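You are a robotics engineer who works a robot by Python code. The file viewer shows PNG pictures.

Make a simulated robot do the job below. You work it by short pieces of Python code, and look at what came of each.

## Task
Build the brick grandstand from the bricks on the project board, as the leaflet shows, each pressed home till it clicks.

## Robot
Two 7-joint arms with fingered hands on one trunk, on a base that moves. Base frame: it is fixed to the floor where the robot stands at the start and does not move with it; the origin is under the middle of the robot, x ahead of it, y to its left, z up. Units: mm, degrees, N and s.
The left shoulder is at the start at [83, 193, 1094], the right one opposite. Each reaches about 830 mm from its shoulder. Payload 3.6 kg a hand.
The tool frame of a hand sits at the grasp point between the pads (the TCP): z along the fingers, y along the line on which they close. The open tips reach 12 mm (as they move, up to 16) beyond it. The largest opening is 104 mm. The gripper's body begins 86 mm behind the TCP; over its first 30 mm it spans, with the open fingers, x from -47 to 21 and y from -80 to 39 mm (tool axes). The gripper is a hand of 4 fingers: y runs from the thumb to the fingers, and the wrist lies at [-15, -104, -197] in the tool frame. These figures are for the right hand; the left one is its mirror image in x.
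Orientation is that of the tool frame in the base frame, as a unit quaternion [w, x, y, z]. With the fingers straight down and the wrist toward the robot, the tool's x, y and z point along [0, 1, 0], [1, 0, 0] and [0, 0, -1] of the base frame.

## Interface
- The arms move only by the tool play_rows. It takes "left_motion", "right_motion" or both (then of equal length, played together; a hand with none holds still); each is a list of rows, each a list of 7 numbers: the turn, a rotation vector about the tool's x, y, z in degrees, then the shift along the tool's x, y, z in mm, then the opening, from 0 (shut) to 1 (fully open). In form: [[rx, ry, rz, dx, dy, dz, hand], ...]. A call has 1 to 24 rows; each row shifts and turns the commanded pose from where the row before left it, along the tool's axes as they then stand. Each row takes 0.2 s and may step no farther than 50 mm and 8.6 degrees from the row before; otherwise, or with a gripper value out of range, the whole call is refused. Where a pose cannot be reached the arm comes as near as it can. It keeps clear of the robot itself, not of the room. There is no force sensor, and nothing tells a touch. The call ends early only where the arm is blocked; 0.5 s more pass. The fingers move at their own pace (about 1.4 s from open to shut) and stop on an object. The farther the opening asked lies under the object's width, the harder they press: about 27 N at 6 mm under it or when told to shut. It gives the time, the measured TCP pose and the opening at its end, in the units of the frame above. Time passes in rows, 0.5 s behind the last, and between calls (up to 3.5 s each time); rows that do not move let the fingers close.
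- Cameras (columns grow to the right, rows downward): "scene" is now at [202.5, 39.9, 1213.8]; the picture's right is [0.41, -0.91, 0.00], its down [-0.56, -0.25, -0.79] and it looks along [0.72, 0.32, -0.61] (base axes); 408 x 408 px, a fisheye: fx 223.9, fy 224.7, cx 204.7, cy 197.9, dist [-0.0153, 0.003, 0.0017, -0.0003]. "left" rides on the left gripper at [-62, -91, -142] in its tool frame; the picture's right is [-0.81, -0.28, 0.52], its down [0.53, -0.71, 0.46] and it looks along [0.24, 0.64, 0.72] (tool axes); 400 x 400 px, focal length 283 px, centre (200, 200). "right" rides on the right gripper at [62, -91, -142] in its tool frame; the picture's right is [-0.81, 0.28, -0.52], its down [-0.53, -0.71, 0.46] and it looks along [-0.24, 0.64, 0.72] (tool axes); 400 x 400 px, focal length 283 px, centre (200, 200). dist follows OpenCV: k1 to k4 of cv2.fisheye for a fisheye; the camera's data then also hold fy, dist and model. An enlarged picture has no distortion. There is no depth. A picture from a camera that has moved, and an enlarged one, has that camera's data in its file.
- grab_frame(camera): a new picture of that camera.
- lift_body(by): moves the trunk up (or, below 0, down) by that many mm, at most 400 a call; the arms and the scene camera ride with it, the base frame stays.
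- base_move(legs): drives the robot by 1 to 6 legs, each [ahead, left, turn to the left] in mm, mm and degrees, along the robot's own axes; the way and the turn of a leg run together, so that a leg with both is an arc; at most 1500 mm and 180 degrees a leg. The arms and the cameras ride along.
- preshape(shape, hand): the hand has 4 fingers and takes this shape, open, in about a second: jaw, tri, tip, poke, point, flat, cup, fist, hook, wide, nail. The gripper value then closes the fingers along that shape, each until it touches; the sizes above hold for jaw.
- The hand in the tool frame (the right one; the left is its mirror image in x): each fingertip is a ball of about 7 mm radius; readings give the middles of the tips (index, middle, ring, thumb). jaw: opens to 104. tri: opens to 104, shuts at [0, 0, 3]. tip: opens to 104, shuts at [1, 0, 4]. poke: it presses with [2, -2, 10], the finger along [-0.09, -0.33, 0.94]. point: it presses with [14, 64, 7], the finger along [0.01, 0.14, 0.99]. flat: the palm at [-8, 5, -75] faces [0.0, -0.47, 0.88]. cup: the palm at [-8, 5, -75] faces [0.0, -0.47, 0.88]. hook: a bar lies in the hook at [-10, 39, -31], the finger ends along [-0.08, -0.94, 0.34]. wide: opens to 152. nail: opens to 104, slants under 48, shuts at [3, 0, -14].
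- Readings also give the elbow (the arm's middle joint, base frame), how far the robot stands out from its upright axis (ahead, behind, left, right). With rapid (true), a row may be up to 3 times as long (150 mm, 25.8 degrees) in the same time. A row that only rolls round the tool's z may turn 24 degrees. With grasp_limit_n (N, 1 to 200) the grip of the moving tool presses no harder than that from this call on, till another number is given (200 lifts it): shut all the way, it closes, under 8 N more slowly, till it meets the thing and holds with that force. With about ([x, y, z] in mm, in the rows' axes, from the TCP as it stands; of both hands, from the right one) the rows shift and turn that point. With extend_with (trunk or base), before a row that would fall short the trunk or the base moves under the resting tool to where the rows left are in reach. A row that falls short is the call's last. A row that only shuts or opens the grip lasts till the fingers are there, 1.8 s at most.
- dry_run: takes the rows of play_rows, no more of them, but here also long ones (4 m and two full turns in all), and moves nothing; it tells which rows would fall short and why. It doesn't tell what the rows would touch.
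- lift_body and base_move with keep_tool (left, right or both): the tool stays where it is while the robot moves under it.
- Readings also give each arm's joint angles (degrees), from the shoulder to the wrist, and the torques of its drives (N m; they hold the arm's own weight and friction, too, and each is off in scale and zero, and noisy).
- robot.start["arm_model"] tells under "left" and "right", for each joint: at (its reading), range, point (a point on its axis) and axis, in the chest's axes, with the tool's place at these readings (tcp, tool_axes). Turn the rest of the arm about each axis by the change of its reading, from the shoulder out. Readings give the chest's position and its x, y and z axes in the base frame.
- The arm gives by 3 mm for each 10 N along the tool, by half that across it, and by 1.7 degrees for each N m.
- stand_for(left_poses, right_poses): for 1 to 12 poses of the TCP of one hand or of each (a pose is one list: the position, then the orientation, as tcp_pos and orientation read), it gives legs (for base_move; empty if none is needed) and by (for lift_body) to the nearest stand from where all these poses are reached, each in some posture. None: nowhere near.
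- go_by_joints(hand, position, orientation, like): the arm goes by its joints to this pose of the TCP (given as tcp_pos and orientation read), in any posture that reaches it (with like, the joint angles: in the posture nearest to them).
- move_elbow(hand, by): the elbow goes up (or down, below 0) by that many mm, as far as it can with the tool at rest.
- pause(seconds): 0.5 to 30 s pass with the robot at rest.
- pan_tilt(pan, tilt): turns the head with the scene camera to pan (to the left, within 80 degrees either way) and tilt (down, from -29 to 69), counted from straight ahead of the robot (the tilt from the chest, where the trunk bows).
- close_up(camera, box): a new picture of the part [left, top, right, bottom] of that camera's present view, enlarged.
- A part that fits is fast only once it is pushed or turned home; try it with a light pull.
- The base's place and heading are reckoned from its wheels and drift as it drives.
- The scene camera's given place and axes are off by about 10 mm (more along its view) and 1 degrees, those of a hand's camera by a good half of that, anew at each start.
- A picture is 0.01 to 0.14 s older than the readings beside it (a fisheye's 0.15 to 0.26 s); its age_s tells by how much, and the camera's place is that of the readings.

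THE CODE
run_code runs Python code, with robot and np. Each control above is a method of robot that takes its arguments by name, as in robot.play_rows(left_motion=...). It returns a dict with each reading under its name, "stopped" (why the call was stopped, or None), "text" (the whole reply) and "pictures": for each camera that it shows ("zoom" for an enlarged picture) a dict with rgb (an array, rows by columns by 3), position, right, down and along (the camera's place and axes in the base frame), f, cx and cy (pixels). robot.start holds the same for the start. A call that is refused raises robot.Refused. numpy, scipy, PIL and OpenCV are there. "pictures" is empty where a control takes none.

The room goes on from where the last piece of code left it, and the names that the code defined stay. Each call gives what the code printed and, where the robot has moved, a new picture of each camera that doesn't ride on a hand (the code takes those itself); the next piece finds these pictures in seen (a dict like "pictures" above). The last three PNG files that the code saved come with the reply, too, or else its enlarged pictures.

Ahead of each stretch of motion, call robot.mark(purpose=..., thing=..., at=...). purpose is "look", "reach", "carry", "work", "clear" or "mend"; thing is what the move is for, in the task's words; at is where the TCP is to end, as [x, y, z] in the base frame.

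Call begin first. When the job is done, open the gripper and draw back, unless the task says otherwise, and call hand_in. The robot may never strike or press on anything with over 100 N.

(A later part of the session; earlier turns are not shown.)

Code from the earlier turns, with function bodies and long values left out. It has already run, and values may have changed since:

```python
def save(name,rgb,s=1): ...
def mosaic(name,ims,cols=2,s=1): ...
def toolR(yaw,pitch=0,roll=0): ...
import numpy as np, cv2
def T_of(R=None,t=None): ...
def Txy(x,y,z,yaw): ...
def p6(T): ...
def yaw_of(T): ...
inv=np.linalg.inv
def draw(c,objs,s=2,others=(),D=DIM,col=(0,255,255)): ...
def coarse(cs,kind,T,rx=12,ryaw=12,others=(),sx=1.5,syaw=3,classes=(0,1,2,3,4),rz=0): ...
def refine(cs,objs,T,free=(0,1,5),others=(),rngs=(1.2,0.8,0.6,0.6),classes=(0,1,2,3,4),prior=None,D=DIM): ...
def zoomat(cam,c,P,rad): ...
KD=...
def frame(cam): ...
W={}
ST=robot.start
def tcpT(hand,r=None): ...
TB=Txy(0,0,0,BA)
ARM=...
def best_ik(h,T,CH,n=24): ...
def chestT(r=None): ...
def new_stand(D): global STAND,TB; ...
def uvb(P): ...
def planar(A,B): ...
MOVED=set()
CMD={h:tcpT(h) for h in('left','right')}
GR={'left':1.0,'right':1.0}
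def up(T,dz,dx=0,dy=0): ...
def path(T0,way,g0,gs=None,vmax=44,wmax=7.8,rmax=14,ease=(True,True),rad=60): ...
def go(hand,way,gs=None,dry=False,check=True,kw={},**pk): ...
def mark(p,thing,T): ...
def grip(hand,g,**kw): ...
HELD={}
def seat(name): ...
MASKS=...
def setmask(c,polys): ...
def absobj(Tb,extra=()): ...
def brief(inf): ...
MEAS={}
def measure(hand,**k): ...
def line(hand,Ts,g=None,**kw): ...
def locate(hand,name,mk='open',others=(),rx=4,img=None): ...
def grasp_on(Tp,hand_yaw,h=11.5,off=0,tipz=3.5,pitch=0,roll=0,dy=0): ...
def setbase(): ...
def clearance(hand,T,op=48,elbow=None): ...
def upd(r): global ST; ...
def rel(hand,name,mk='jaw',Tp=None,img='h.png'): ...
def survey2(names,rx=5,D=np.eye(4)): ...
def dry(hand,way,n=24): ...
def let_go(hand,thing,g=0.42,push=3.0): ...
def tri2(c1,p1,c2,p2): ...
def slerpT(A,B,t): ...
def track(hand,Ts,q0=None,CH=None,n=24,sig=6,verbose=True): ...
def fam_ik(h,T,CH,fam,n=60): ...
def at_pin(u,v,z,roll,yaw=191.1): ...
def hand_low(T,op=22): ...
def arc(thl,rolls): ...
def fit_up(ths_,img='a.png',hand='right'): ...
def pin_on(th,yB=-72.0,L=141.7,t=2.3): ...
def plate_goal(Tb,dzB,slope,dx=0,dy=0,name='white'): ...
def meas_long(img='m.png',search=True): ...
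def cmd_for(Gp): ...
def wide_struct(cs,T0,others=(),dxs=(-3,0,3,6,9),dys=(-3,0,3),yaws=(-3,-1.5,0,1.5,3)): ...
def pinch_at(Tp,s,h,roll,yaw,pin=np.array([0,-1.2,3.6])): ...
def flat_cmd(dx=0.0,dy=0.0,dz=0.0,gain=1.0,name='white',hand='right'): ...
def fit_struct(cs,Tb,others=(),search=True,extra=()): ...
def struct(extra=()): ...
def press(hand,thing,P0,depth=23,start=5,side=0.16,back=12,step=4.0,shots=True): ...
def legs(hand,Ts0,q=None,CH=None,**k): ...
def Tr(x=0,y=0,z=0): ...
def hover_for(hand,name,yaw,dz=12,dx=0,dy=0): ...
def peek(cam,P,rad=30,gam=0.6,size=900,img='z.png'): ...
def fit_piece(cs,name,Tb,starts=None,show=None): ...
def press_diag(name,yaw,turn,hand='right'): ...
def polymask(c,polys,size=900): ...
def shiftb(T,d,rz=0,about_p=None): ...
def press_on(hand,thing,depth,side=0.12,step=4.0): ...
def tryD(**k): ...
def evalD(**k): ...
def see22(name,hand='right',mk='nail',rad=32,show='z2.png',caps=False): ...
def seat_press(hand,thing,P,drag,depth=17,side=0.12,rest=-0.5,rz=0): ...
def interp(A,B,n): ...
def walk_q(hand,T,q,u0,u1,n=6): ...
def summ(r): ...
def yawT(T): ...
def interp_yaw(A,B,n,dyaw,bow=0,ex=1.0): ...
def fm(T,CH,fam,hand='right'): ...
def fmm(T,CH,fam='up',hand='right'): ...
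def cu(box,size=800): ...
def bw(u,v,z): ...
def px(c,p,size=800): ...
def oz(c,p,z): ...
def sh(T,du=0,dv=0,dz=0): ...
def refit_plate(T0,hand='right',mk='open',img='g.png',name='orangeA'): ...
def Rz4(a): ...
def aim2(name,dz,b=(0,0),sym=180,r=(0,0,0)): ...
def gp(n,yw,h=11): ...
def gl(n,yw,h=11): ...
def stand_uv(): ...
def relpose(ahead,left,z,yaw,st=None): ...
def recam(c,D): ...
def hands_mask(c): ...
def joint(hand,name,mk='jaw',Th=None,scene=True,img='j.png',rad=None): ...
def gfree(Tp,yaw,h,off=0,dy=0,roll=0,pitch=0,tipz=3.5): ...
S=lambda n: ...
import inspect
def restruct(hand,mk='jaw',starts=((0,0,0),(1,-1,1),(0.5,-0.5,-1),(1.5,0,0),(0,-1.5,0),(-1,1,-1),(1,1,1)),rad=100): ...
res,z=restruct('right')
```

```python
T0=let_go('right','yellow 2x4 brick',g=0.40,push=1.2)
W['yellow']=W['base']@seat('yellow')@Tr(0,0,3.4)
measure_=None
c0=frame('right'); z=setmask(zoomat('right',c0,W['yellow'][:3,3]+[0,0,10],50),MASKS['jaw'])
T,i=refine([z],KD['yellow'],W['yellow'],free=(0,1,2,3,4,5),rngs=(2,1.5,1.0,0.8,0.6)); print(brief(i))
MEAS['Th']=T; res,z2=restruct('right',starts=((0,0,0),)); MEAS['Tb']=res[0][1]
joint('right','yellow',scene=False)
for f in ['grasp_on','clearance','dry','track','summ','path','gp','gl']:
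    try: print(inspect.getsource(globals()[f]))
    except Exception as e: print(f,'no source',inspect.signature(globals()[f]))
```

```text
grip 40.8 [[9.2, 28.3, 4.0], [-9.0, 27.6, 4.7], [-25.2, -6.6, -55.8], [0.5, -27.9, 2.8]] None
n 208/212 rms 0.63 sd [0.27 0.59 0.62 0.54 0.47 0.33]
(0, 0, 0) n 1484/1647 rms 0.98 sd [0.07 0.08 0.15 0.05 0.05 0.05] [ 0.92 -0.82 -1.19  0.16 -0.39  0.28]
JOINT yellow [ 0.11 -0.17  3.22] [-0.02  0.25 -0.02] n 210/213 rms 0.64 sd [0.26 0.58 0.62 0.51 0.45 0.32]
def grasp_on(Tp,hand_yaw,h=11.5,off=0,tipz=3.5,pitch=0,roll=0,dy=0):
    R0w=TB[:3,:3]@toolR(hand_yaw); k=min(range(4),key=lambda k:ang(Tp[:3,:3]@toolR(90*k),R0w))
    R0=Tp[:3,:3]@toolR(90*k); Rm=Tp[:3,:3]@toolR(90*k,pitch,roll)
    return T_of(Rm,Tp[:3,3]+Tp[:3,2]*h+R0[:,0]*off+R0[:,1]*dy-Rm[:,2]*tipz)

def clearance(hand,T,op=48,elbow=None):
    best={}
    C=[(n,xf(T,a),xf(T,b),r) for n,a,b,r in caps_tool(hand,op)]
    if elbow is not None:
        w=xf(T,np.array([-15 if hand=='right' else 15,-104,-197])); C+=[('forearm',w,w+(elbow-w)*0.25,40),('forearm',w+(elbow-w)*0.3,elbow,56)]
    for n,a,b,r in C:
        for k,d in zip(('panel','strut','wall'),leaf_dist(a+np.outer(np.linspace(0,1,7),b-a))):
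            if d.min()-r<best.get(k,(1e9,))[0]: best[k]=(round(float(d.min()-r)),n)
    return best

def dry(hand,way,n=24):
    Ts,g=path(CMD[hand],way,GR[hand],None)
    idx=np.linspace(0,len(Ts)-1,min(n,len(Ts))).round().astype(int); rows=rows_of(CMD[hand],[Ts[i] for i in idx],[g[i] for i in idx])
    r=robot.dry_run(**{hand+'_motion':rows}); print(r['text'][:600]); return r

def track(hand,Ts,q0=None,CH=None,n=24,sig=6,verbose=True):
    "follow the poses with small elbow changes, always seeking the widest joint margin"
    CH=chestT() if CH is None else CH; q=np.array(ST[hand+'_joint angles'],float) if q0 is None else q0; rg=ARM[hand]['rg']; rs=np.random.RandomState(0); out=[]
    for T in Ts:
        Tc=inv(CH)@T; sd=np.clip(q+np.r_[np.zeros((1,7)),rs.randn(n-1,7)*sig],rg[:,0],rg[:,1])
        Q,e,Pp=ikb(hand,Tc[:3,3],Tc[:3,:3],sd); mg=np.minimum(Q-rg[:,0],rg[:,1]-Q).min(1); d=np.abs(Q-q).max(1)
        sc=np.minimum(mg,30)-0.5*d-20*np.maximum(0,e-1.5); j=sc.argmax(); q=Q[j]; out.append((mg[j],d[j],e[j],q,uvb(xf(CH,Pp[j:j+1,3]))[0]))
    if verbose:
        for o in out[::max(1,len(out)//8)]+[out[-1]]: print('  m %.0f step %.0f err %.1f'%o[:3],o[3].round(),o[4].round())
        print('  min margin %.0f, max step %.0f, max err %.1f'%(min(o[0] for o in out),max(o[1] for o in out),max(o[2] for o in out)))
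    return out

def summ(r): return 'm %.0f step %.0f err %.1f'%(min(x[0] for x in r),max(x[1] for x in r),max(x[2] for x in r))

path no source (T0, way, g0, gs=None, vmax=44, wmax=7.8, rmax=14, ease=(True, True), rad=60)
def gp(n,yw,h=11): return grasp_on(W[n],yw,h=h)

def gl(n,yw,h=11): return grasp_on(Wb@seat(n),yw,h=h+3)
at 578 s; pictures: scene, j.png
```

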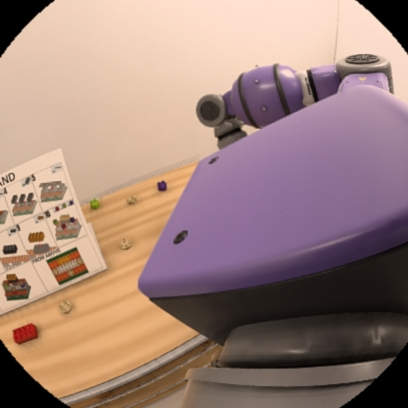

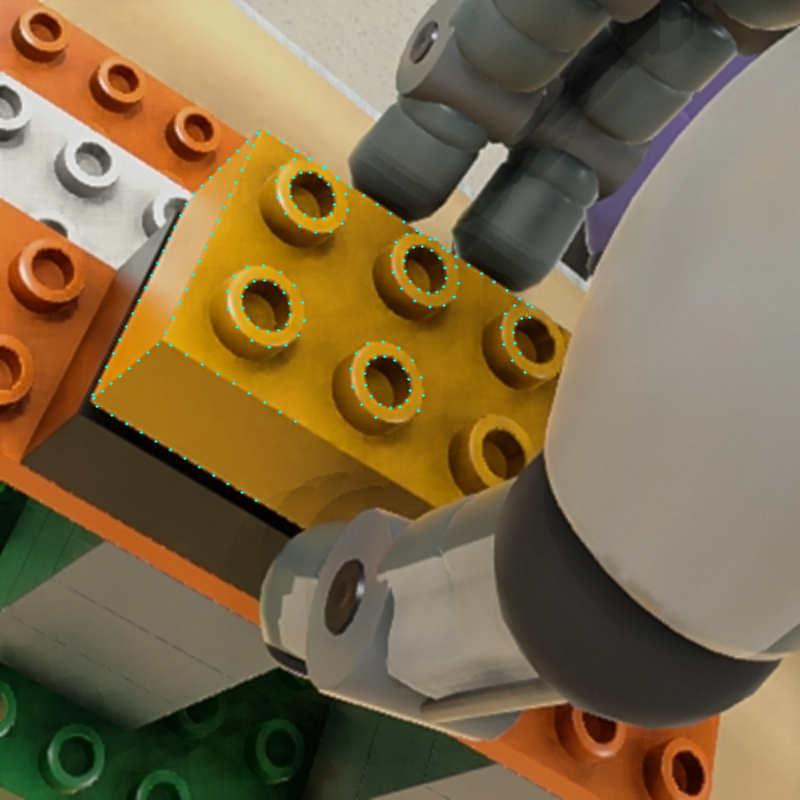

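```python
setbase(); W['yellow']=MEAS['Th']
s0=frame('scene'); ims=[]
for n in ['lime','tanC','purple','tanB']:
    z=zoomat('scene',s0,W[n][:3,3]+[0,0,8],45)
    T,s_=coarse([z],KD[n],W[n],rx=10,ryaw=4,sx=1.5,syaw=2); T,inf=refine([z],KD[n],T,free=(0,1,5))
    print(n,uvb(W[n][:3,3])[0].round(1),uvb(T[:3,3])[0].round(1),round(yawT(T),1) if 0 else '',p6(inv(W[n])@T),round(s_,2),brief(inf))
    ims.append(draw(z,[(KD[n],T)],2))
mosaic('s.png',ims,2,0.6)
G=grasp_on(W['lime'],101,h=13,dy=2.5,roll=-16)
print(uvb(G[:3,3]),clearance('right',G), uvb(CMD['right'][:3,3]))
for d in [(0,0,40),(-15,-30,60),(0,-60,80)]: print(d,clearance('right',sh(G,*d)))
```

```text
lime [968.7  30.8 858.7] [973.1  32.1 858.7]  [4.56 0.5  0.   0.   0.   0.04] 0.52 n 180/204 rms 0.96 sd [0.17 0.11 0.83]
tanC [918.  -84.8 858.7] [922.5 -83.6 858.7]  [ 4.59 -0.08  0.    0.    0.   -0.21] 0.4 n 159/191 rms 1.05 sd [0.17 0.14 0.86]
purple [ 915.8 -197.1  858.7] [ 920.4 -195.5  858.7]  [4.43 2.04 0.   0.   0.   0.18] 0.56 n 176/202 rms 1.19 sd [0.21 0.14 1.09]
tanB [756.6  -1.  858.7] [760.5   0.1 858.7]  [1.65 3.73 0.   0.   0.   0.11] 0.6 n 173/188 rms 0.83 sd [0.1  0.1  0.56]
[[967.26  33.04 875.04]] {'panel': (121, 'palm'), 'strut': (76, 'finger'), 'wall': (35, 'wrist')} [[ 596.18 -275.29  965.63]]
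(0, 0, 40) {'panel': (102, 'palm'), 'strut': (80, 'finger'), 'wall': (35, 'wrist')}
(-15, -30, 60) {'panel': (91, 'palm'), 'strut': (98, 'finger'), 'wall': (50, 'wrist')}
(0, -60, 80) {'panel': (109, 'palm'), 'strut': (133, 'finger'), 'wall': (35, 'wrist')}
at 578 s; pictures: s.png
```

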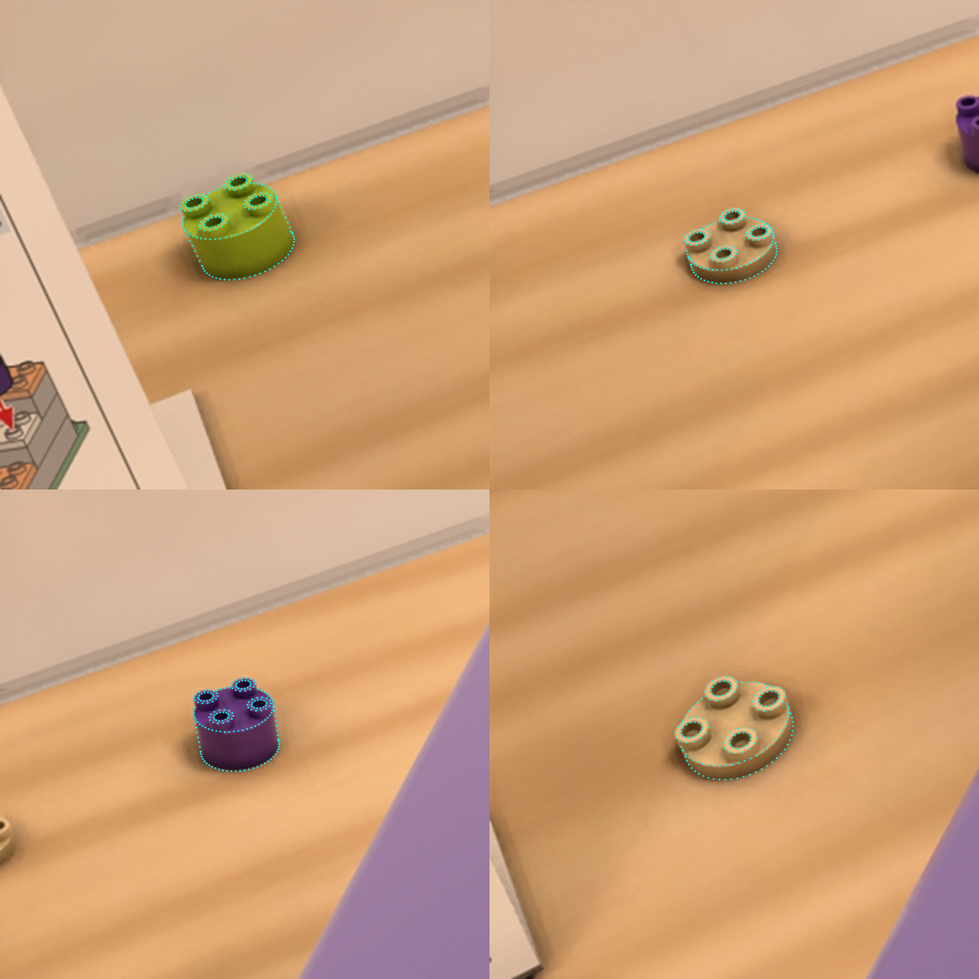

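```python
W['lime']=sh(W['lime'],4.4,1.3,0)
G=grasp_on(W['lime'],101,h=13,dy=2.5,roll=-16)
C0=CMD['right']
Hv=sh(G,-6,-10,38)
mid=slerpT(up(C0,60),sh(G,-40,-70,90),0.55)
way=[up(C0,45),up(mid,15),sh(G,-25,-45,75),Hv]
Ts,gs=path(C0,way,GR['right'],None)
print(len(Ts)); r=track('right',Ts+[G])
for T,o in list(zip(Ts+[G],r))[::3]: print(uvb(T[:3,3])[0].round(),clearance('right',T,elbow=bw(*o[4]) if True else None))
dry('right',way+[G]);
```

```text
17
  m 12 step 3 err 0.0 [  80.  126.  -75.  114.  117. -103. -160.] [ 450. -348. 1280.]
  m 14 step 7 err 0.0 [  67.  126.  -63.  108.  128. -100. -158.] [ 473. -328. 1310.]
  m 19 step 6 err 0.0 [  56.  121.  -54.   97.  138.  -96. -149.] [ 514. -310. 1306.]
  m 21 step 8 err 0.0 [  50.  113.  -43.   87.  143.  -93. -136.] [ 546. -301. 1280.]
  m 25 step 9 err 0.0 [  46.  103.  -29.   78.  139.  -90. -119.] [ 576. -293. 1235.]
  m 22 step 27 err 0.0 [   2.  101.   12.   70.  142.  -78. -111.] [ 611. -260. 1223.]
  m 11 step 12 err 0.0 [ -27.  109.   30.   61.  153.  -63. -106.] [ 642. -215. 1222.]
  m 11 step 10 err 0.0 [ -49.  115.   51.   50.  153.  -59. -103.] [ 665. -172. 1192.]
  m 10 step 2 err 0.0 [ -56.  119.   57.   44.  154.  -59. -104.] [ 673. -150. 1178.]
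  m 2 step 9 err 0.0 [ -64.  125.   57.   35.  162.  -60. -110.] [ 679. -122. 1153.]
  min margin 2, max step 27, max err 0.0
[ 596. -275.  980.] {'panel': (311, 'wrist'), 'strut': (415, 'wrist'), 'wall': (286, 'wrist')}
[ 652. -235. 1010.] {'panel': (292, 'wrist'), 'strut': (384, 'ring'), 'wall': (233, 'wrist')}
[ 738. -174. 1008.] {'panel': (207, 'ring'), 'strut': (285, 'ring'), 'wall': (169, 'wrist')}
[ 827. -107.  991.] {'panel': (115, 'ring'), 'strut': (194, 'ring'), 'wall': (117, 'wrist')}
[919. -32. 959.] {'panel': (83, 'palm'), 'strut': (123, 'finger'), 'wall': (72, 'wrist')}
[963.  20. 918.] {'panel': (102, 'palm'), 'strut': (88, 'finger'), 'wall': (39, 'wrist')}
every row is in reach
right fingertips at the last pose, as now bent (base frame): [[889.0, 358.0, 869.0], [904.0, 367.0, 874.0], [920.0, 336.0, 936.0], [923.0, 313.0, 873.0]]
at 578 s; pictures: scene
```

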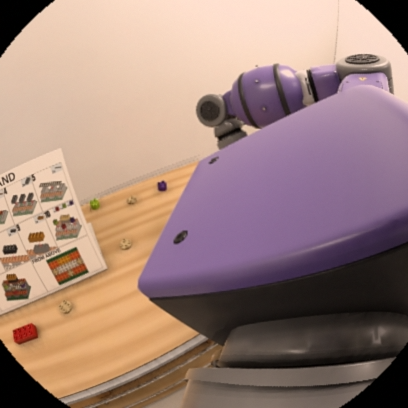

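```python
print(ARM['right']['rg'].tolist())
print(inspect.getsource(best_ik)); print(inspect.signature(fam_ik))
def gfree_(Tp,yaw,h,dy=2.5,roll=0,pitch=0): return gfree(Tp,yaw,h,0,dy,roll,pitch,3.5)
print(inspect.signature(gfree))
for yw in (101,):
  for roll in (-10,-16,-22):
    for pitch in (-10,0,10):
        G_=grasp_on(W['lime'],yw,h=13,dy=2.5,roll=roll,pitch=pitch)
        b=best_ik('right',G_,chestT())
        print(yw,roll,pitch,b if not isinstance(b,tuple) else [np.round(x) for x in b],clearance('right',G_))
```

```text
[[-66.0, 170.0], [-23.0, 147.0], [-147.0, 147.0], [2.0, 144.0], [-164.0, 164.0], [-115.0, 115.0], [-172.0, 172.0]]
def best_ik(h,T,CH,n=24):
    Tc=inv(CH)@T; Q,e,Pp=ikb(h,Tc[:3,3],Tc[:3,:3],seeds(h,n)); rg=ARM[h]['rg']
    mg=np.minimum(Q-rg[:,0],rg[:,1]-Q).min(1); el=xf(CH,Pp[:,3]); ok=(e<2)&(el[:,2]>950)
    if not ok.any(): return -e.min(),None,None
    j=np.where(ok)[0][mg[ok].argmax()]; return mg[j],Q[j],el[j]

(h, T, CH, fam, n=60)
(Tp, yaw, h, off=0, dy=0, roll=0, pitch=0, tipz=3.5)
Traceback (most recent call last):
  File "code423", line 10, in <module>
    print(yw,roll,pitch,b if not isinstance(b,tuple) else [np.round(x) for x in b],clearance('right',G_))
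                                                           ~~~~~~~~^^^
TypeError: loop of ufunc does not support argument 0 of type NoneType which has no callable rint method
at 578 s; pictures: none, as the robot has not moved
```

```python
for yw in (101,):
  for roll in (-10,-16,-22,-28):
    for pitch in (-10,0,10):
        G_=grasp_on(W['lime'],yw,h=13,dy=2.5,roll=roll,pitch=pitch)
        b=best_ik('right',G_,chestT(),n=60)
        print(yw,roll,pitch,[None if x is None else np.round(x) for x in b],clearance('right',G_))
print(ST['chest position'],ST['trunk travel left (down, up)'],ST['chest axes'])
```

```text
101 -10 -10 [np.float64(-24.0), None, None] {'panel': (139, 'palm'), 'strut': (86, 'finger'), 'wall': (4, 'wrist')}
101 -10 0 [np.float64(-8.0), None, None] {'panel': (131, 'wrist'), 'strut': (80, 'finger'), 'wall': (14, 'wrist')}
101 -10 10 [np.float64(23.0), array([113.,  26., 112.,  25., 103.,  80.,  61.]), array([ 647.,  200., 1141.])] {'panel': (103, 'wrist'), 'strut': (75, 'finger'), 'wall': (21, 'wrist')}
101 -16 -10 [np.float64(-4.0), None, None] {'panel': (133, 'palm'), 'strut': (83, 'finger'), 'wall': (21, 'wrist')}
101 -16 0 [np.float64(33.0), array([  99.,   57.,  -78.,   35.,  127.,  -65., -101.]), array([ 677.,   86., 1121.])] {'panel': (123, 'wrist'), 'strut': (78, 'finger'), 'wall': (31, 'wrist')}
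101 -16 10 [np.float64(43.0), array([102.,  59., -81.,  45., 113., -61., -87.]), array([ 679.,   80., 1129.])] {'panel': (94, 'wrist'), 'strut': (74, 'finger'), 'wall': (35, 'ring')}
101 -22 -10 [np.float64(32.0), array([  88.,   58.,  -58.,   34.,  128.,  -68., -113.]), array([ 673.,   69., 1097.])] {'panel': (128, 'palm'), 'strut': (81, 'finger'), 'wall': (36, 'thumb')}
101 -22 0 [np.float64(46.0), array([ 88.,  62., -60.,  48., 116., -59., -98.]), array([ 674.,   49., 1104.])] {'panel': (117, 'wrist'), 'strut': (76, 'finger'), 'wall': (38, 'thumb')}
101 -22 10 [np.float64(54.0), array([ 96.,  64., -75.,  56., 107., -54., -83.]), array([ 678.,   47., 1123.])] {'panel': (87, 'wrist'), 'strut': (72, 'finger'), 'wall': (40, 'thumb')}
101 -28 -10 [np.float64(44.0), array([  74.,   60.,  -38.,   46.,  118.,  -63., -111.]), array([ 666.,   39., 1075.])] {'panel': (123, 'palm'), 'strut': (80, 'finger'), 'wall': (35, 'thumb')}
101 -28 0 [np.float64(56.0), array([ 73.,  64., -41.,  58., 106., -56., -96.]), array([ 666.,   24., 1082.])] {'panel': (112, 'wrist'), 'strut': (74, 'finger'), 'wall': (38, 'thumb')}
101 -28 10 [np.float64(63.0), array([ 87.,  68., -66.,  65., 100., -48., -80.]), array([ 674.,   23., 1114.])] {'panel': (81, 'wrist'), 'strut': (71, 'finger'), 'wall': (40, 'thumb')}
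[196.5, 145.9, 1184.4] [-408.0, 128.0] [[0.4681, 0.7529, -0.4626], [-0.8492, 0.528, 0.0], [0.2443, 0.3929, 0.8865]]
at 578 s; pictures: none, as the robot has not moved
```

```python
mark('reach','lime round brick',G)
Hv=sh(G,-10,-14,42)
way=[up(C0,45),up(mid,15),sh(G,-32,-50,78),Hv]
go('right',way,[0.40,0.45,0.45,0.45])
print(ST['right_joint angles'],uvb(np.array(ST['right_elbow'])),ST['chest position'])
T=locate('right','lime',mk='open',rx=8,img='l.png')
```

```text
17 rows: every row is in reach
right t 582.1 uv [961.33  21.93 917.3 ] meas-cmd(tool) [-0.05  1.63 -0.25 -0.33  0.02 -0.15] w 45.5 q [88.0, 61.0, -45.9, 46.9, 103.6, -74.2, -90.4] elb [ 661. -164. 1110.] chest z 1183.0
[88.0, 61.0, -45.9, 46.9, 103.6, -74.2, -90.4] [[ 661.23 -164.28 1109.7 ]] [198.7, 143.9, 1183.0]
lime vs map [-2.84 -0.54 -0.44  0.    0.   -0.02] score 0.6 n 193/197 rms 0.86 sd [0.52 0.49 0.72 0.45]
at 582 s; pictures: scene, l.png
```

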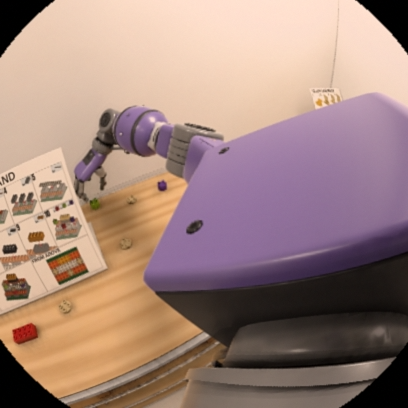

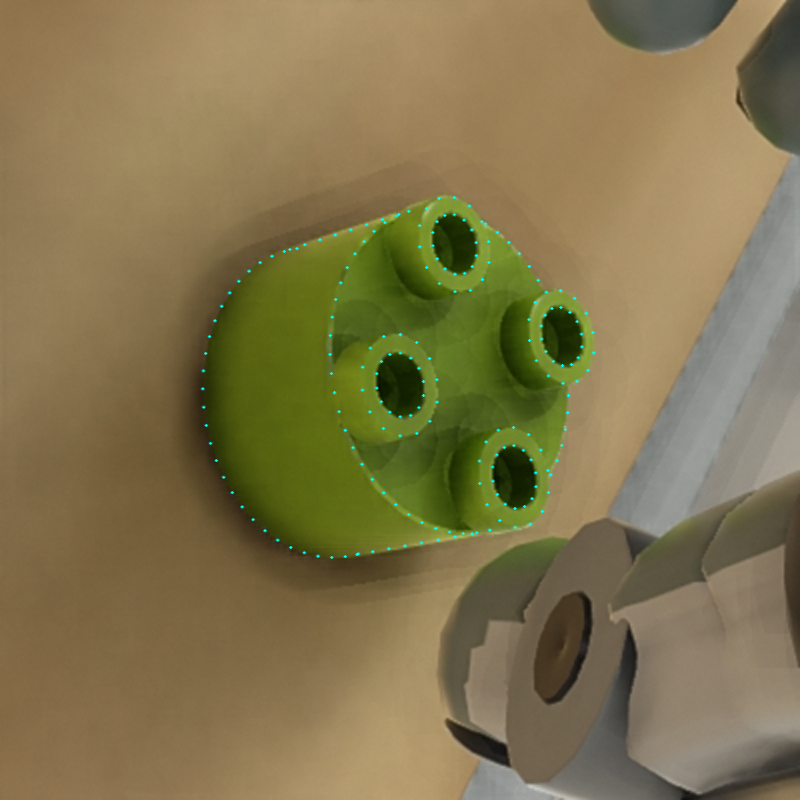

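```python
W['lime']=T
G=grasp_on(W['lime'],101,h=12.5,dy=1.8,roll=-16)
mark('reach','lime round brick',G)
go('right',[up(sh(G,-1.5,-1,0),18),G],[0.43,0.41],vmax=14,check=False)
Th,H=rel('right','lime',mk='open',Tp=W['lime'])
```

```text
right t 583.6 uv [968.03  31.96 874.5 ] meas-cmd(tool) [ 1.01 -0.42 -0.7   0.01  0.47 -0.32] w 44.2 q [87.3, 55.0, -45.5, 37.3, 102.4, -72.4, -96.7] elb [ 668. -135. 1095.] chest z 1183.0
lime n 156/157 rms 0.86 sd [0.67 0.68 0.7  0.54 0.61 0.59] uv [969.5  31.2 858.1] tilt [ 0.3   0.42 10.96] 
 tips in piece [[-9.8, 29.6, 9.7], [8.2, 30.0, 14.7], [-0.8, -29.1, 13.0]] w 44.2 tips [[9.7, 28.7, 3.7], [-9.0, 29.1, 3.9], [0.3, -30.0, 3.4]] tq [8.76, 7.14, 3.01, 2.02, 0.51, 0.12, 0.24]
at 584 s; pictures: scene, h.png
```

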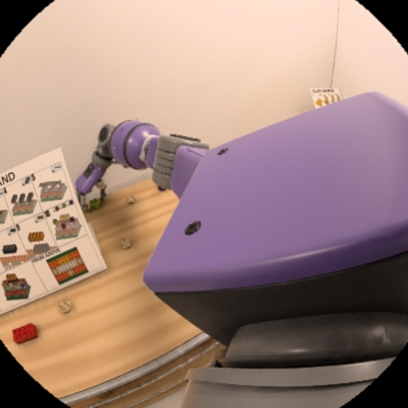

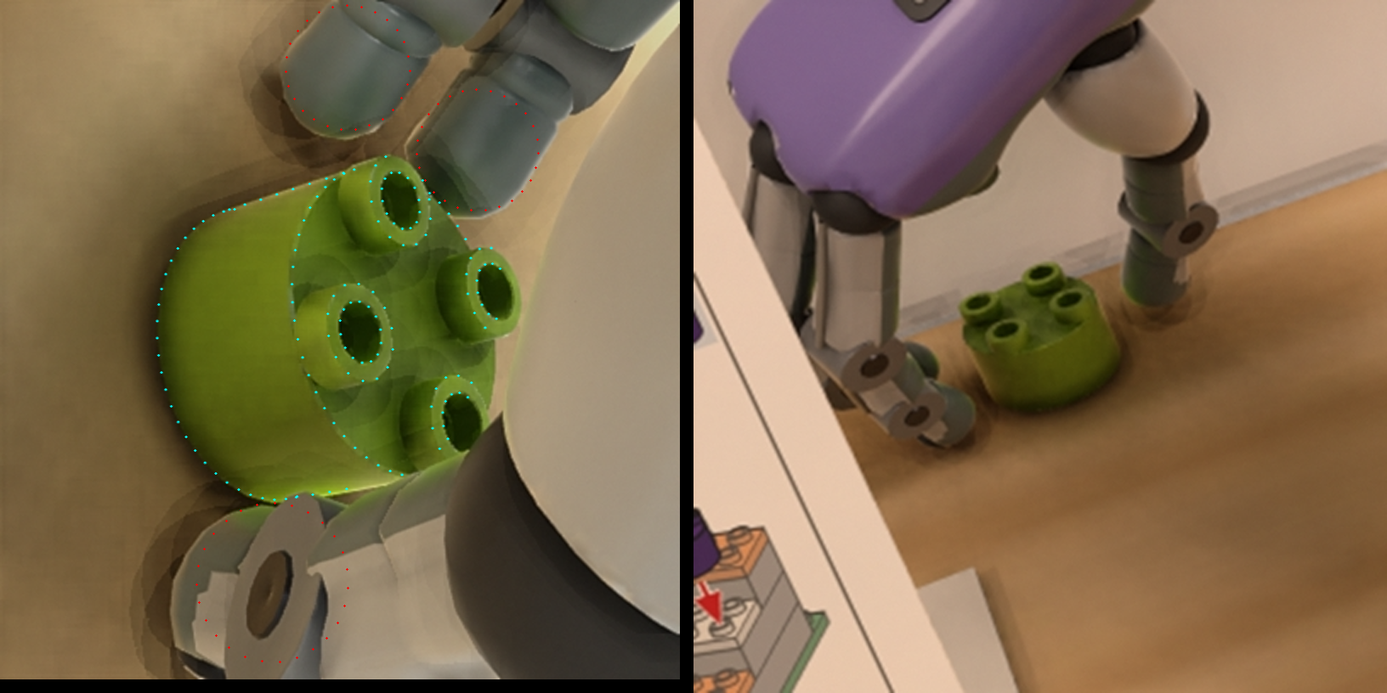

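```python
grip('right',0,grasp_limit_n=5)
upd(robot.pause(seconds=0.6)); print(ST['time'],ST['right_grip_width'],ST['right_fingertips'])
Th,H=rel('right','lime','jaw',Tp=Th,img='g.png'); HELD['right']=('lime',H); MOVED.add('lime')
```

```text
grip 25.3 [[9.2, 18.4, 3.9], [-8.4, 19.8, 3.9], [-24.8, -7.1, -58.6], [-0.1, -22.3, 3.9]] None
585.7 25.5 [[9.2, 18.4, 3.9], [-8.4, 19.8, 3.9], [-25.1, -5.9, -63.0], [-0.1, -22.3, 3.9]]
lime n 102/105 rms 0.71 sd [0.94 1.15 1.12 0.69 0.67 0.82] uv [970.6  31.  858.1] tilt [-0.09 -0.25 11.24] 
 tips in piece [[-10.2, 19.0, 10.1], [6.7, 20.3, 14.8], [-1.4, -21.7, 12.5]] w 25.5 tips [[9.2, 18.4, 3.9], [-8.4, 19.8, 3.9], [-0.1, -22.3, 3.9]] tq [9.06, 6.37, 2.7, 2.27, 0.48, 0.1, 0.26]
at 586 s; pictures: scene, g.png
```

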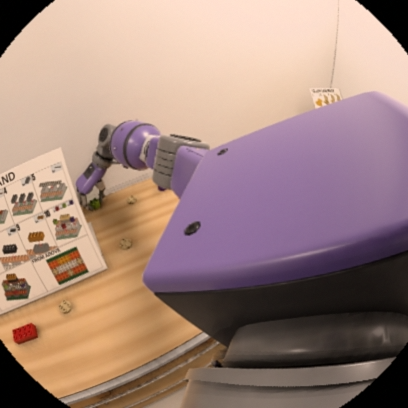

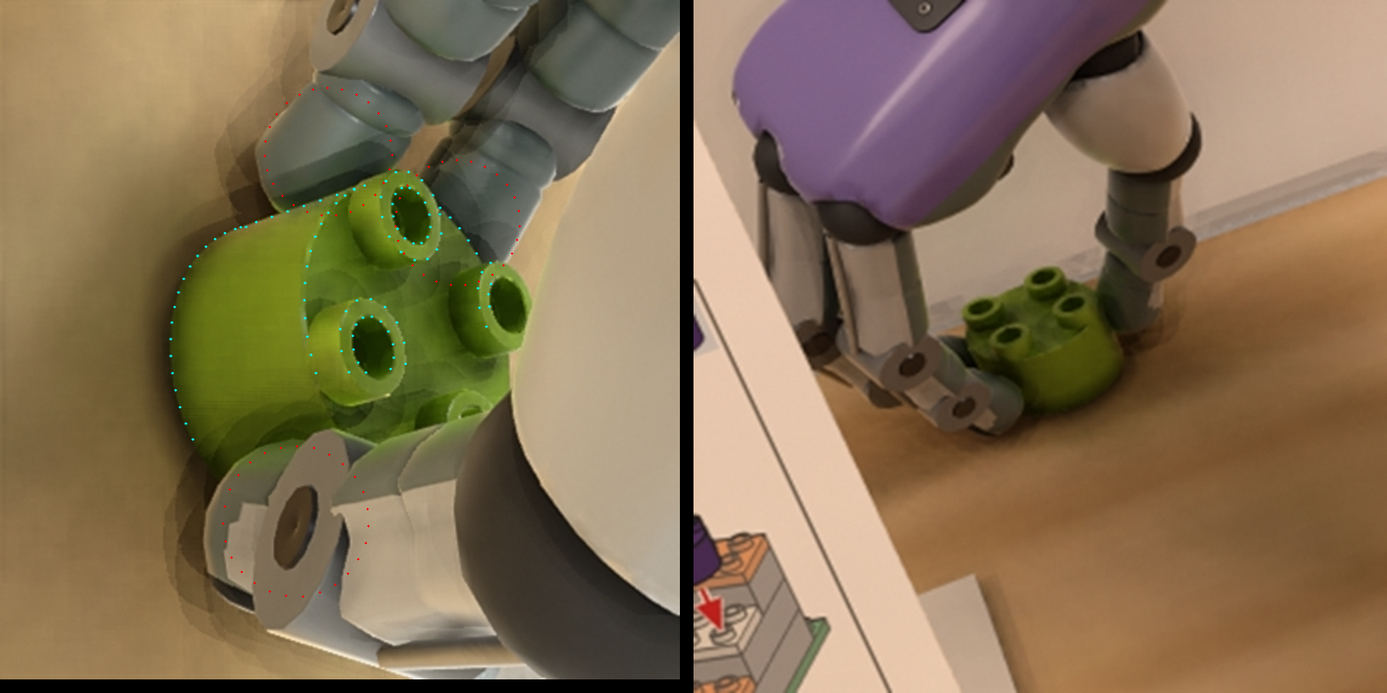

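```python
C0=CMD['right']
mark('carry','lime round brick',up(C0,30))
line('right',[sh(C0,-0.1*z,-0.1*z,z) for z in (2,6,13,23,32)])
Th,H=rel('right','lime',Tp=tcpT('right')@H); HELD['right']=('lime',H)
```

```text
right t 587.1 uv [965.35  27.89 906.3 ] meas-cmd(tool) [ 0.73 -1.37 -0.41  0.03  0.48 -0.19] w 25.9 q [88.4, 58.1, -44.9, 42.8, 101.6, -74.5, -92.3] elb [ 668. -149. 1103.] chest z 1183.0
lime n 98/104 rms 0.78 sd [0.84 1.18 1.12 0.76 0.79 0.86] uv [968.3  27.8 889.5] tilt [-0.57 -0.73 10.59] 
 tips in piece [[-10.3, 19.2, 9.8], [6.7, 20.7, 14.4], [-1.0, -21.4, 11.9]] w 25.9 tips [[9.2, 18.4, 3.9], [-8.4, 19.8, 3.9], [-0.1, -22.3, 3.9]] tq [9.6, 6.7, 3.79, 2.16, 0.58, 0.21, 0.19]
at 587 s; pictures: scene, h.png
```

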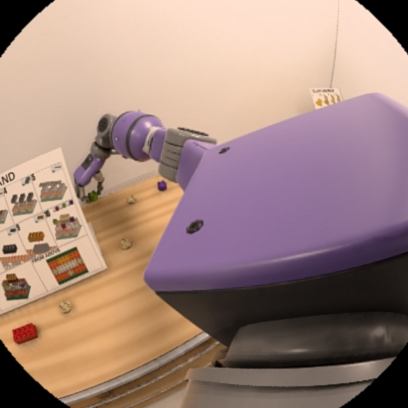

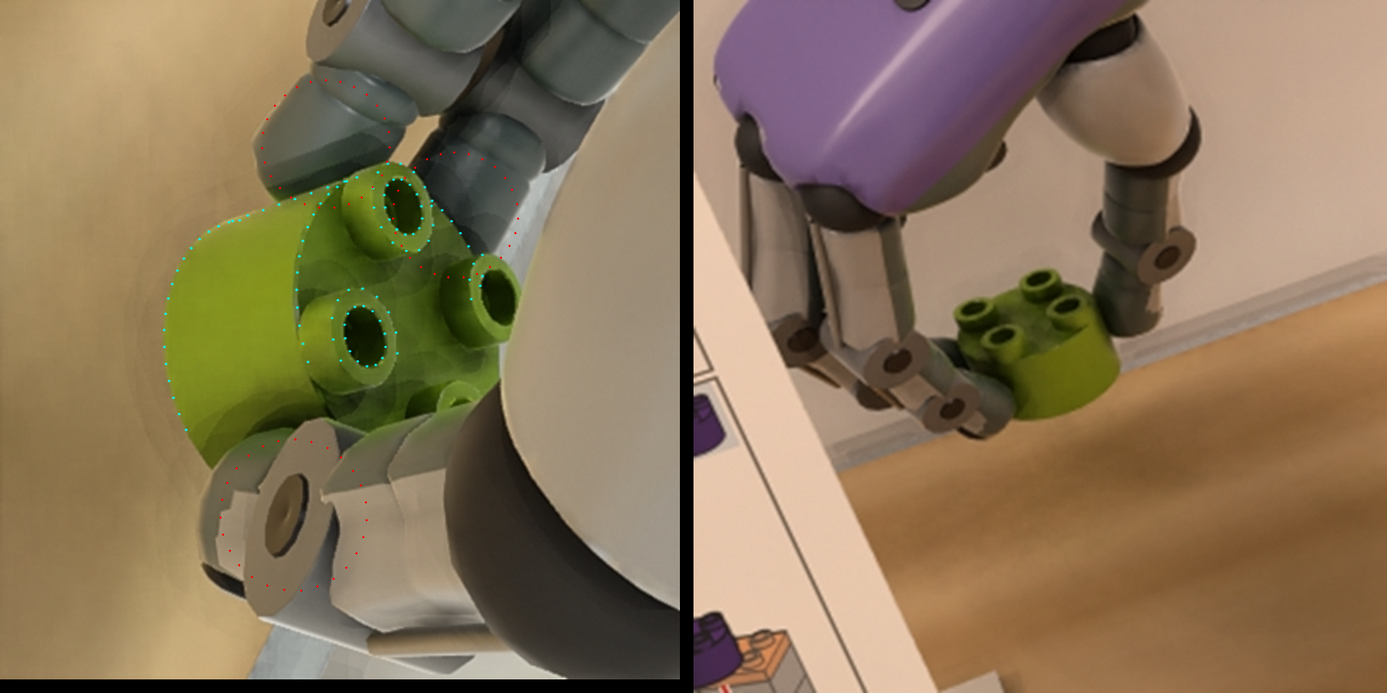

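```python
print(stand_uv())
C0=CMD['right']
def Tpose(u,v,z,yaw,roll=0,pitch=0): return T_of(TB[:3,:3]@toolR(yaw,pitch,roll),bw(u,v,z))
u0,v0,h0=stand_uv()
def relp(a,l,z,yaw,roll=0,st=None):
    T=relpose(a,l,z,yaw,st); u,v,_=uvb(T[:3,3])[0]; return Tpose(u,v,z,(st or stand_uv())[2]+yaw,roll)
K=relp(390,-340,1050,100,-16); print(uvb(K[:3,3]))
way=[sh(C0,-40,-50,45),Tpose(800,-85,1020,120,-16),K]
Ts,gs=path(C0,way,0,None); r=track('right',Ts)
for T,o in list(zip(Ts,r))[::2]: print(uvb(T[:3,3])[0].round(),clearance('right',T,op=30,elbow=bw(*o[4])))
S3=(u0,v0,-31.0)
CH3=TB@Txy(u0,v0,0,-31.0)@inv(TB@Txy(u0,v0,0,h0))@chestT()
K3=relp(390,-340,1050,100,-16,S3); print(uvb(K3[:3,3]))
Hl=hover_for('right','lime',96,dz=14)
Ts,gs=path(K3,[up(Hl,70),Hl],0,None); r3=track('right',Ts,q0=r[-1][3],CH=CH3)
L3=TB@Txy(u0,v0,0,-31.0)@inv(TB@Txy(u0,v0,0,h0))@CMD['left']; print('left after turn',uvb(L3[:3,3]),yawT(L3))
for yw,tn in ((-84,-45),(-84,0),(-174,45),(6,-45),(6,0)):
    P=press_diag('yellow',yw,tn,'left'); Ts,gs=path(L3,[up(P,60),P],0,None); print(yw,tn,summ(track('left',Ts,CH=CH3,verbose=False)))
```

```text
(np.float64(197.47534925312593), np.float64(38.16307629309297), np.float64(40.03378145023824))
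[[ 714.79   28.7  1050.  ]]
  m 40 step 7 err 0.0 [ 83.  61. -39.  50.  99. -75. -89.] [ 660. -168. 1098.]
  m 38 step 9 err 0.0 [ 76.  65. -31.  58.  99. -77. -85.] [ 648. -197. 1097.]
  m 39 step 11 err 0.0 [ 66.  73. -25.  69. 105. -76. -82.] [ 629. -237. 1111.]
  m 39 step 10 err 0.0 [ 56.  82. -20.  76. 115. -76. -86.] [ 610. -269. 1140.]
  m 32 step 17 err 0.0 [ 56.  95. -31.  83. 132. -71. -95.] [ 587. -294. 1197.]
  m 27 step 11 err 0.0 [  65.  102.  -42.   90.  137.  -72. -100.] [ 566. -308. 1222.]
  m 27 step 7 err 0.0 [ 72. 102. -44.  97. 137. -75. -98.] [ 560. -313. 1222.]
  m 31 step 5 err 0.0 [ 77.  99. -44. 102. 133. -78. -94.] [ 570. -308. 1207.]
  m 32 step 3 err 0.0 [ 77.  95. -40. 105. 132. -80. -90.] [ 581. -300. 1197.]
  m 34 step 2 err 0.0 [ 77.  93. -38. 107. 130. -81. -88.] [ 588. -294. 1190.]
  m 33 step 1 err 0.0 [ 77.  92. -37. 108. 130. -82. -87.] [ 592. -290. 1186.]
  m 33 step 1 err 0.0 [ 77.  92. -37. 108. 130. -82. -87.] [ 592. -290. 1186.]
  min margin 27, max step 17, max err 0.0
[958.  20. 915.] {'panel': (99, 'palm'), 'strut': (93, 'finger'), 'wall': (44, 'wrist')}
[914. -24. 955.] {'panel': (73, 'palm'), 'strut': (122, 'finger'), 'wall': (87, 'wrist')}
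[846. -61. 995.] {'panel': (76, 'ring'), 'strut': (151, 'ring'), 'wall': (136, 'forearm')}
[ 774.  -48. 1029.] {'panel': (82, 'ring'), 'strut': (155, 'ring'), 'wall': (183, 'wrist')}
[ 730.    9. 1045.] {'panel': (79, 'finger'), 'strut': (138, 'finger'), 'wall': (208, 'wrist')}
[ 715.   29. 1050.] {'panel': (76, 'thumb'), 'strut': (138, 'finger'), 'wall': (217, 'wrist')}
[[ 356.66 -454.14 1050.  ]]
  m 33 step 2 err 0.0 [ 78.  90. -38. 109. 129. -82. -85.] [  23. -445. 1179.]
  m 33 step 4 err 0.0 [ 82.  85. -41. 111. 126. -82. -82.] [  40. -453. 1166.]
  m 31 step 6 err 0.0 [ 88.  79. -46. 113. 123. -82. -78.] [  69. -462. 1153.]
  m 29 step 6 err 0.0 [ 93.  73. -51. 115. 121. -81. -74.] [ 100. -469. 1144.]
  m 29 step 6 err 0.0 [ 98.  67. -57. 115. 119. -79. -72.] [ 134. -473. 1142.]
  m 30 step 6 err 0.0 [102.  61. -62. 114. 117. -78. -70.] [ 171. -473. 1139.]
  m 32 step 6 err 0.0 [106.  55. -68. 112. 117. -76. -70.] [ 207. -470. 1143.]
  m 35 step 7 err 0.0 [110.  48. -74. 109. 117. -73. -71.] [ 244. -462. 1151.]
  m 39 step 5 err 0.0 [110.  43. -79. 105. 116. -70. -74.] [ 272. -452. 1147.]
  m 39 step 3 err 0.0 [108.  42. -80. 105. 114. -68. -75.] [ 275. -450. 1135.]
  m 39 step 2 err 0.0 [106.  42. -81. 105. 113. -67. -76.] [ 274. -449. 1128.]
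  m 40 step 1 err 0.0 [106.  42. -82. 104. 112. -66. -77.] [ 273. -449. 1125.]
  m 40 step 1 err 0.0 [106.  42. -82. 104. 112. -66. -77.] [ 273. -449. 1125.]
  min margin 29, max step 7, max err 0.0
left after turn [[ 600.75   -3.7  1059.2 ]] -111.17015723715231
-84 -45 m 18 step 9 err 0.0
-84 0 m 17 step 9 err 0.0
-174 45 m 18 step 9 err 0.0
6 -45 m 14 step 14 err 0.0
6 0 m 9 step 13 err 0.0
at 587 s; pictures: none, as the robot has not moved
```

```python
mark('carry','lime round brick',K)
go('right',way,None,vmax=36)
Th,H2=rel('right','lime',Tp=tcpT('right')@H); print('moved in hand',p6(inv(H)@H2))
print(ST['stands out'])
```

```text
13 rows: every row is in reach
right t 590.2 uv [ 715.59   27.18 1050.6 ] meas-cmd(tool) [ 0.46 -1.59 -0.76 -0.22  0.32  0.23] w 25.9 q [74.4, 92.3, -36.0, 107.2, 130.4, -81.7, -88.2] elb [ 591. -290. 1194.] chest z 1187.5
lime n 98/104 rms 0.96 sd [0.9  1.27 1.21 0.8  0.85 0.84] uv [ 718.7   28.5 1035. ] tilt [ 0.4  -0.66 49.2 ] 
 tips in piece [[-10.3, 19.3, 9.5], [6.7, 20.8, 14.1], [-0.9, -21.4, 11.8]] w 25.9 tips [[9.2, 18.4, 3.9], [-8.4, 19.8, 3.9], [-0.1, -22.3, 3.9]] tq [4.49, 9.25, 5.24, -0.13, 0.71, 0.38, 0.23]
moved in hand [-0.08 -0.02  0.19  0.31 -0.04 -0.1 ]
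[422.0, 260.0, 554.0, 584.0]
at 590 s; pictures: scene, h.png
```

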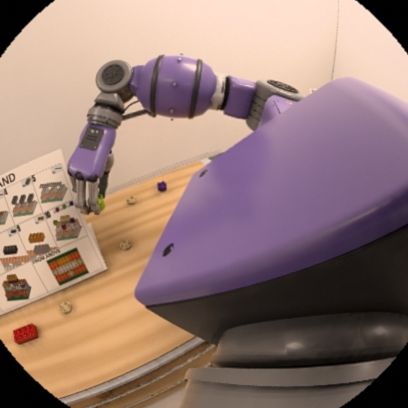

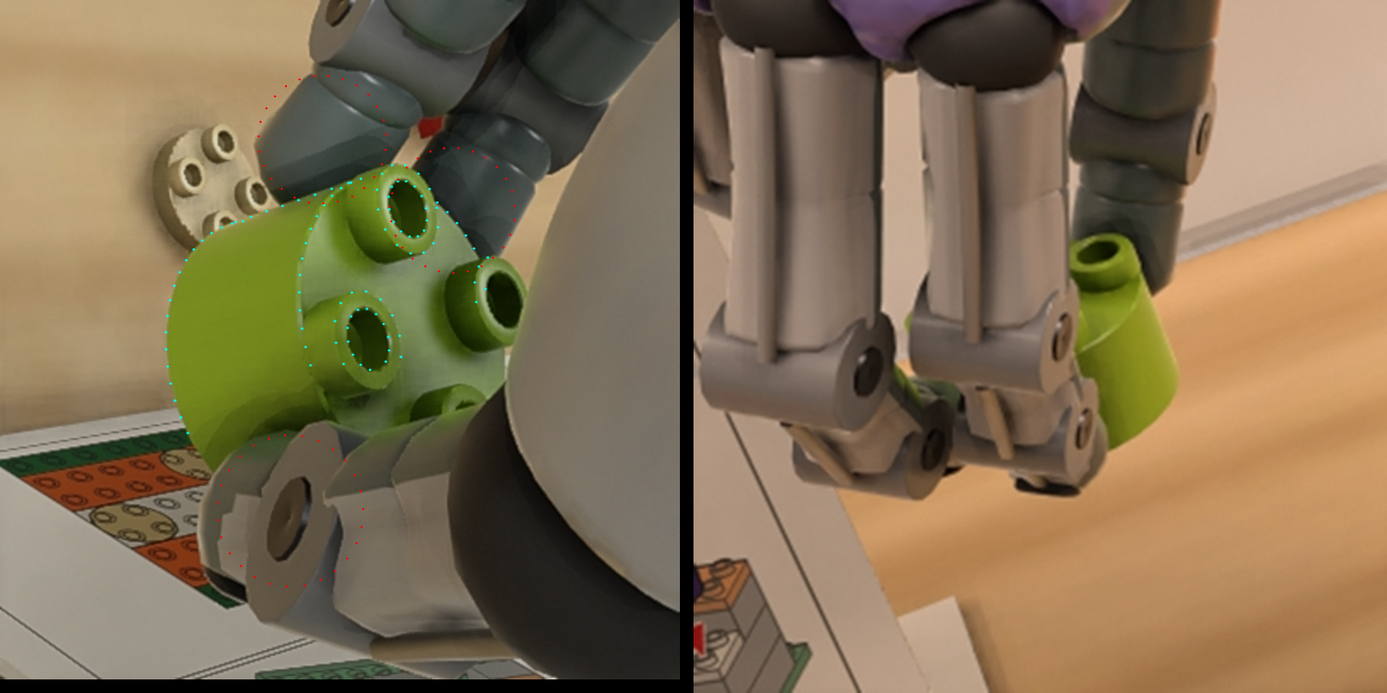

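```python
HELD['right']=('lime',H2)
mark('carry','lime round brick',K3)
r=robot.base_move(legs=[[0,0,-71]]); upd(r); print(r['stopped'],ST['robot x, y, heading'])
for h in ('left','right'): CMD[h]=tcpT(h)
mark('look','yellow 2x4 brick',CMD['left'])
r=robot.pan_tilt(pan=-5,tilt=42); upd(r)
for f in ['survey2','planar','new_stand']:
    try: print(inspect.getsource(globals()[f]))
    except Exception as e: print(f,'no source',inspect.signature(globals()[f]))
print(stand_uv())
```

```text
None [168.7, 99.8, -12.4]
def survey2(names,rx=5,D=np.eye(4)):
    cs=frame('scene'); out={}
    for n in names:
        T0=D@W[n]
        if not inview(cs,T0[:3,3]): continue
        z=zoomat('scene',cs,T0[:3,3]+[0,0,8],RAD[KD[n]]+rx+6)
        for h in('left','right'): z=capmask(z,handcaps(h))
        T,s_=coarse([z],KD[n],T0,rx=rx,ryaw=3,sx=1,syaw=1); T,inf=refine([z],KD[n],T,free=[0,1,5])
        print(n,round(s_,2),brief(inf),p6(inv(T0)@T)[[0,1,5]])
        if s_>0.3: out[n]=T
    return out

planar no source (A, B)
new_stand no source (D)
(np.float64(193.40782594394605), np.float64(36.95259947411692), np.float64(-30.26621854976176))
at 596 s; pictures: scene
```

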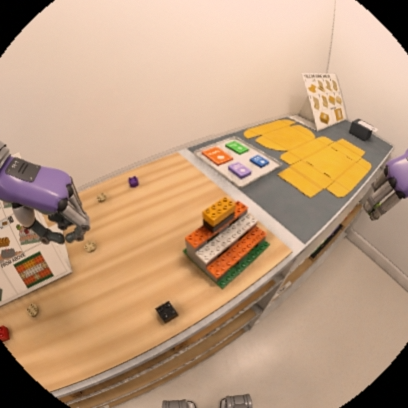

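```python
out=survey2(['purple','tanC','tanB','tanA','black22','red24'],rx=10)
A=np.array([W[n][:3,3] for n in out]); B=np.array([out[n][:3,3] for n in out])
res=planar(A,B); print(res)
s0=frame('scene'); z=hands_mask(zoomat('scene',s0,(W['base']@np.array([0,0,45,1.]))[:3],110))
T,s_=coarse([z],struct(),W['base'],rx=12,ryaw=2,sx=1.5,syaw=1); T,i=refine([z],struct(),T,free=(0,1,5)); print(s_,brief(i),p6(inv(W['base'])@T), p6(inv(res[0]@W['base'])@T))
save('s.png',draw(z,absobj(T),2))
```

```text
purple 0.6 n 184/204 rms 1.13 sd [0.19 0.12 0.95] [5.01 3.87 0.05]
tanC 0.49 n 157/191 rms 0.97 sd [0.16 0.12 0.75] [5.71 1.35 0.25]
tanB 0.62 n 178/192 rms 0.79 sd [0.09 0.1  0.52] [0.85 4.89 0.3 ]
tanA 0.55 n 168/193 rms 0.89 sd [0.08 0.13 0.57] [-0.23  4.21  0.33]
black22 0.64 n 226/234 rms 0.74 sd [0.08 0.06 0.3 ] [2.93 1.19 0.15]
(array([[ 1.  , -0.  ,  0.  ,  4.13],
       [ 0.  ,  1.  ,  0.  ,  0.68],
       [ 0.  ,  0.  ,  1.  ,  0.  ],
       [ 0.  ,  0.  ,  0.  ,  1.  ]]), array([[-0.31, -0.4 ],
       [-0.71,  0.04],
       [-0.21, -0.04],
       [-0.15, -0.32],
       [ 1.38,  0.72]]))
Traceback (most recent call last):
  File "code432", line 5, in <module>
    T,s_=coarse([z],struct(),W['base'],rx=12,ryaw=2,sx=1.5,syaw=1); T,i=refine([z],struct(),T,free=(0,1,5)); print(s_,brief(i),p6(inv(W['base'])@T), p6(inv(res[0]@W['base'])@T))
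         ~~~~~~^^^^^^^^^^^^^^^^^^^^^^^^^^^^^^^^^^^^^^^^^^^^^^^^^^^
  File "code244", line 4, in edges
    if kind!='i210': return _edges(kind,C,D,ns,step)
                            ~~~~~~^^^^^^^^^^^^^^^^^^
TypeError: unhashable type: 'list'
at 596 s; pictures: 2299_zoom.png, 2300_zoom.png, 2302_zoom.png
```

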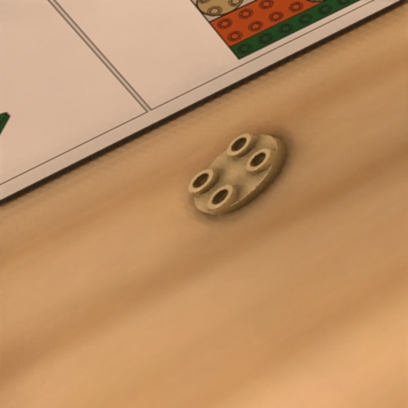

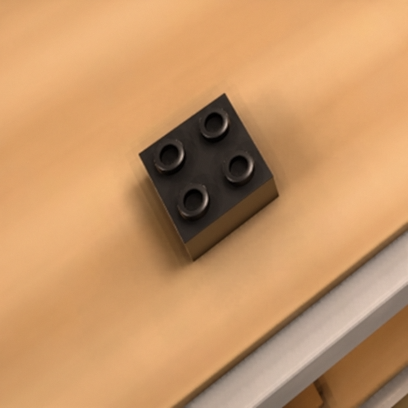

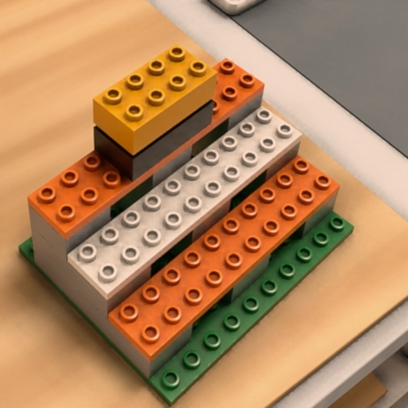

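```python
Wb_=W['base'].copy(); new_stand(res[0]); print(p6(inv(Wb_)@W['base']))
s0=frame('scene'); z=hands_mask(zoomat('scene',s0,(W['base']@np.array([0,0,45,1.]))[:3],110))
best=None
for d in [(0,0),(-4,0),(-8,0),(-4,3),(-4,-3),(-8,3),(-8,-3)]:
    T,i=refine([z],struct(),W['base']@Tr(d[0],d[1],-2),free=(0,1,2,5),rngs=(5,4,3,2,1.5,1.0,0.8))
    print(d,brief(i),p6(inv(W['base'])@T))
    if best is None or i['n']>best[1]['n']: best=(T,i)
T=best[0]; print(uvb(T[:3,3]),yaw_of(inv(TB)@T))
save('s.png',draw(z,absobj(T),2))
```

```text
[5.41 1.14 0.   0.   0.   0.23]
(0, 0) n 780/3201 rms 1.38 sd [0.24 0.31 0.51 0.08] [ 0.72 -1.37 -4.91  0.    0.   -0.19]
(-4, 0) n 2899/3184 rms 0.87 sd [0.08 0.1  0.18 0.03] [-8.23  3.51  2.32  0.    0.   -0.16]
(-8, 0) n 2899/3184 rms 0.87 sd [0.08 0.1  0.18 0.03] [-8.23  3.51  2.32  0.    0.   -0.15]
(-4, 3) n 2899/3184 rms 0.87 sd [0.08 0.1  0.18 0.03] [-8.23  3.51  2.32  0.    0.   -0.15]
(-4, -3) n 2900/3184 rms 0.87 sd [0.08 0.1  0.18 0.03] [-8.23  3.52  2.32  0.    0.   -0.15]
(-8, 3) n 2898/3184 rms 0.87 sd [0.08 0.1  0.18 0.03] [-8.23  3.51  2.32  0.    0.   -0.15]
(-8, -3) n 2900/3184 rms 0.87 sd [0.08 0.1  0.18 0.03] [-8.24  3.52  2.33  0.    0.   -0.15]
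[[ 560.02 -276.79  862.11]] 5.914021749371833
at 596 s; pictures: s.png
```

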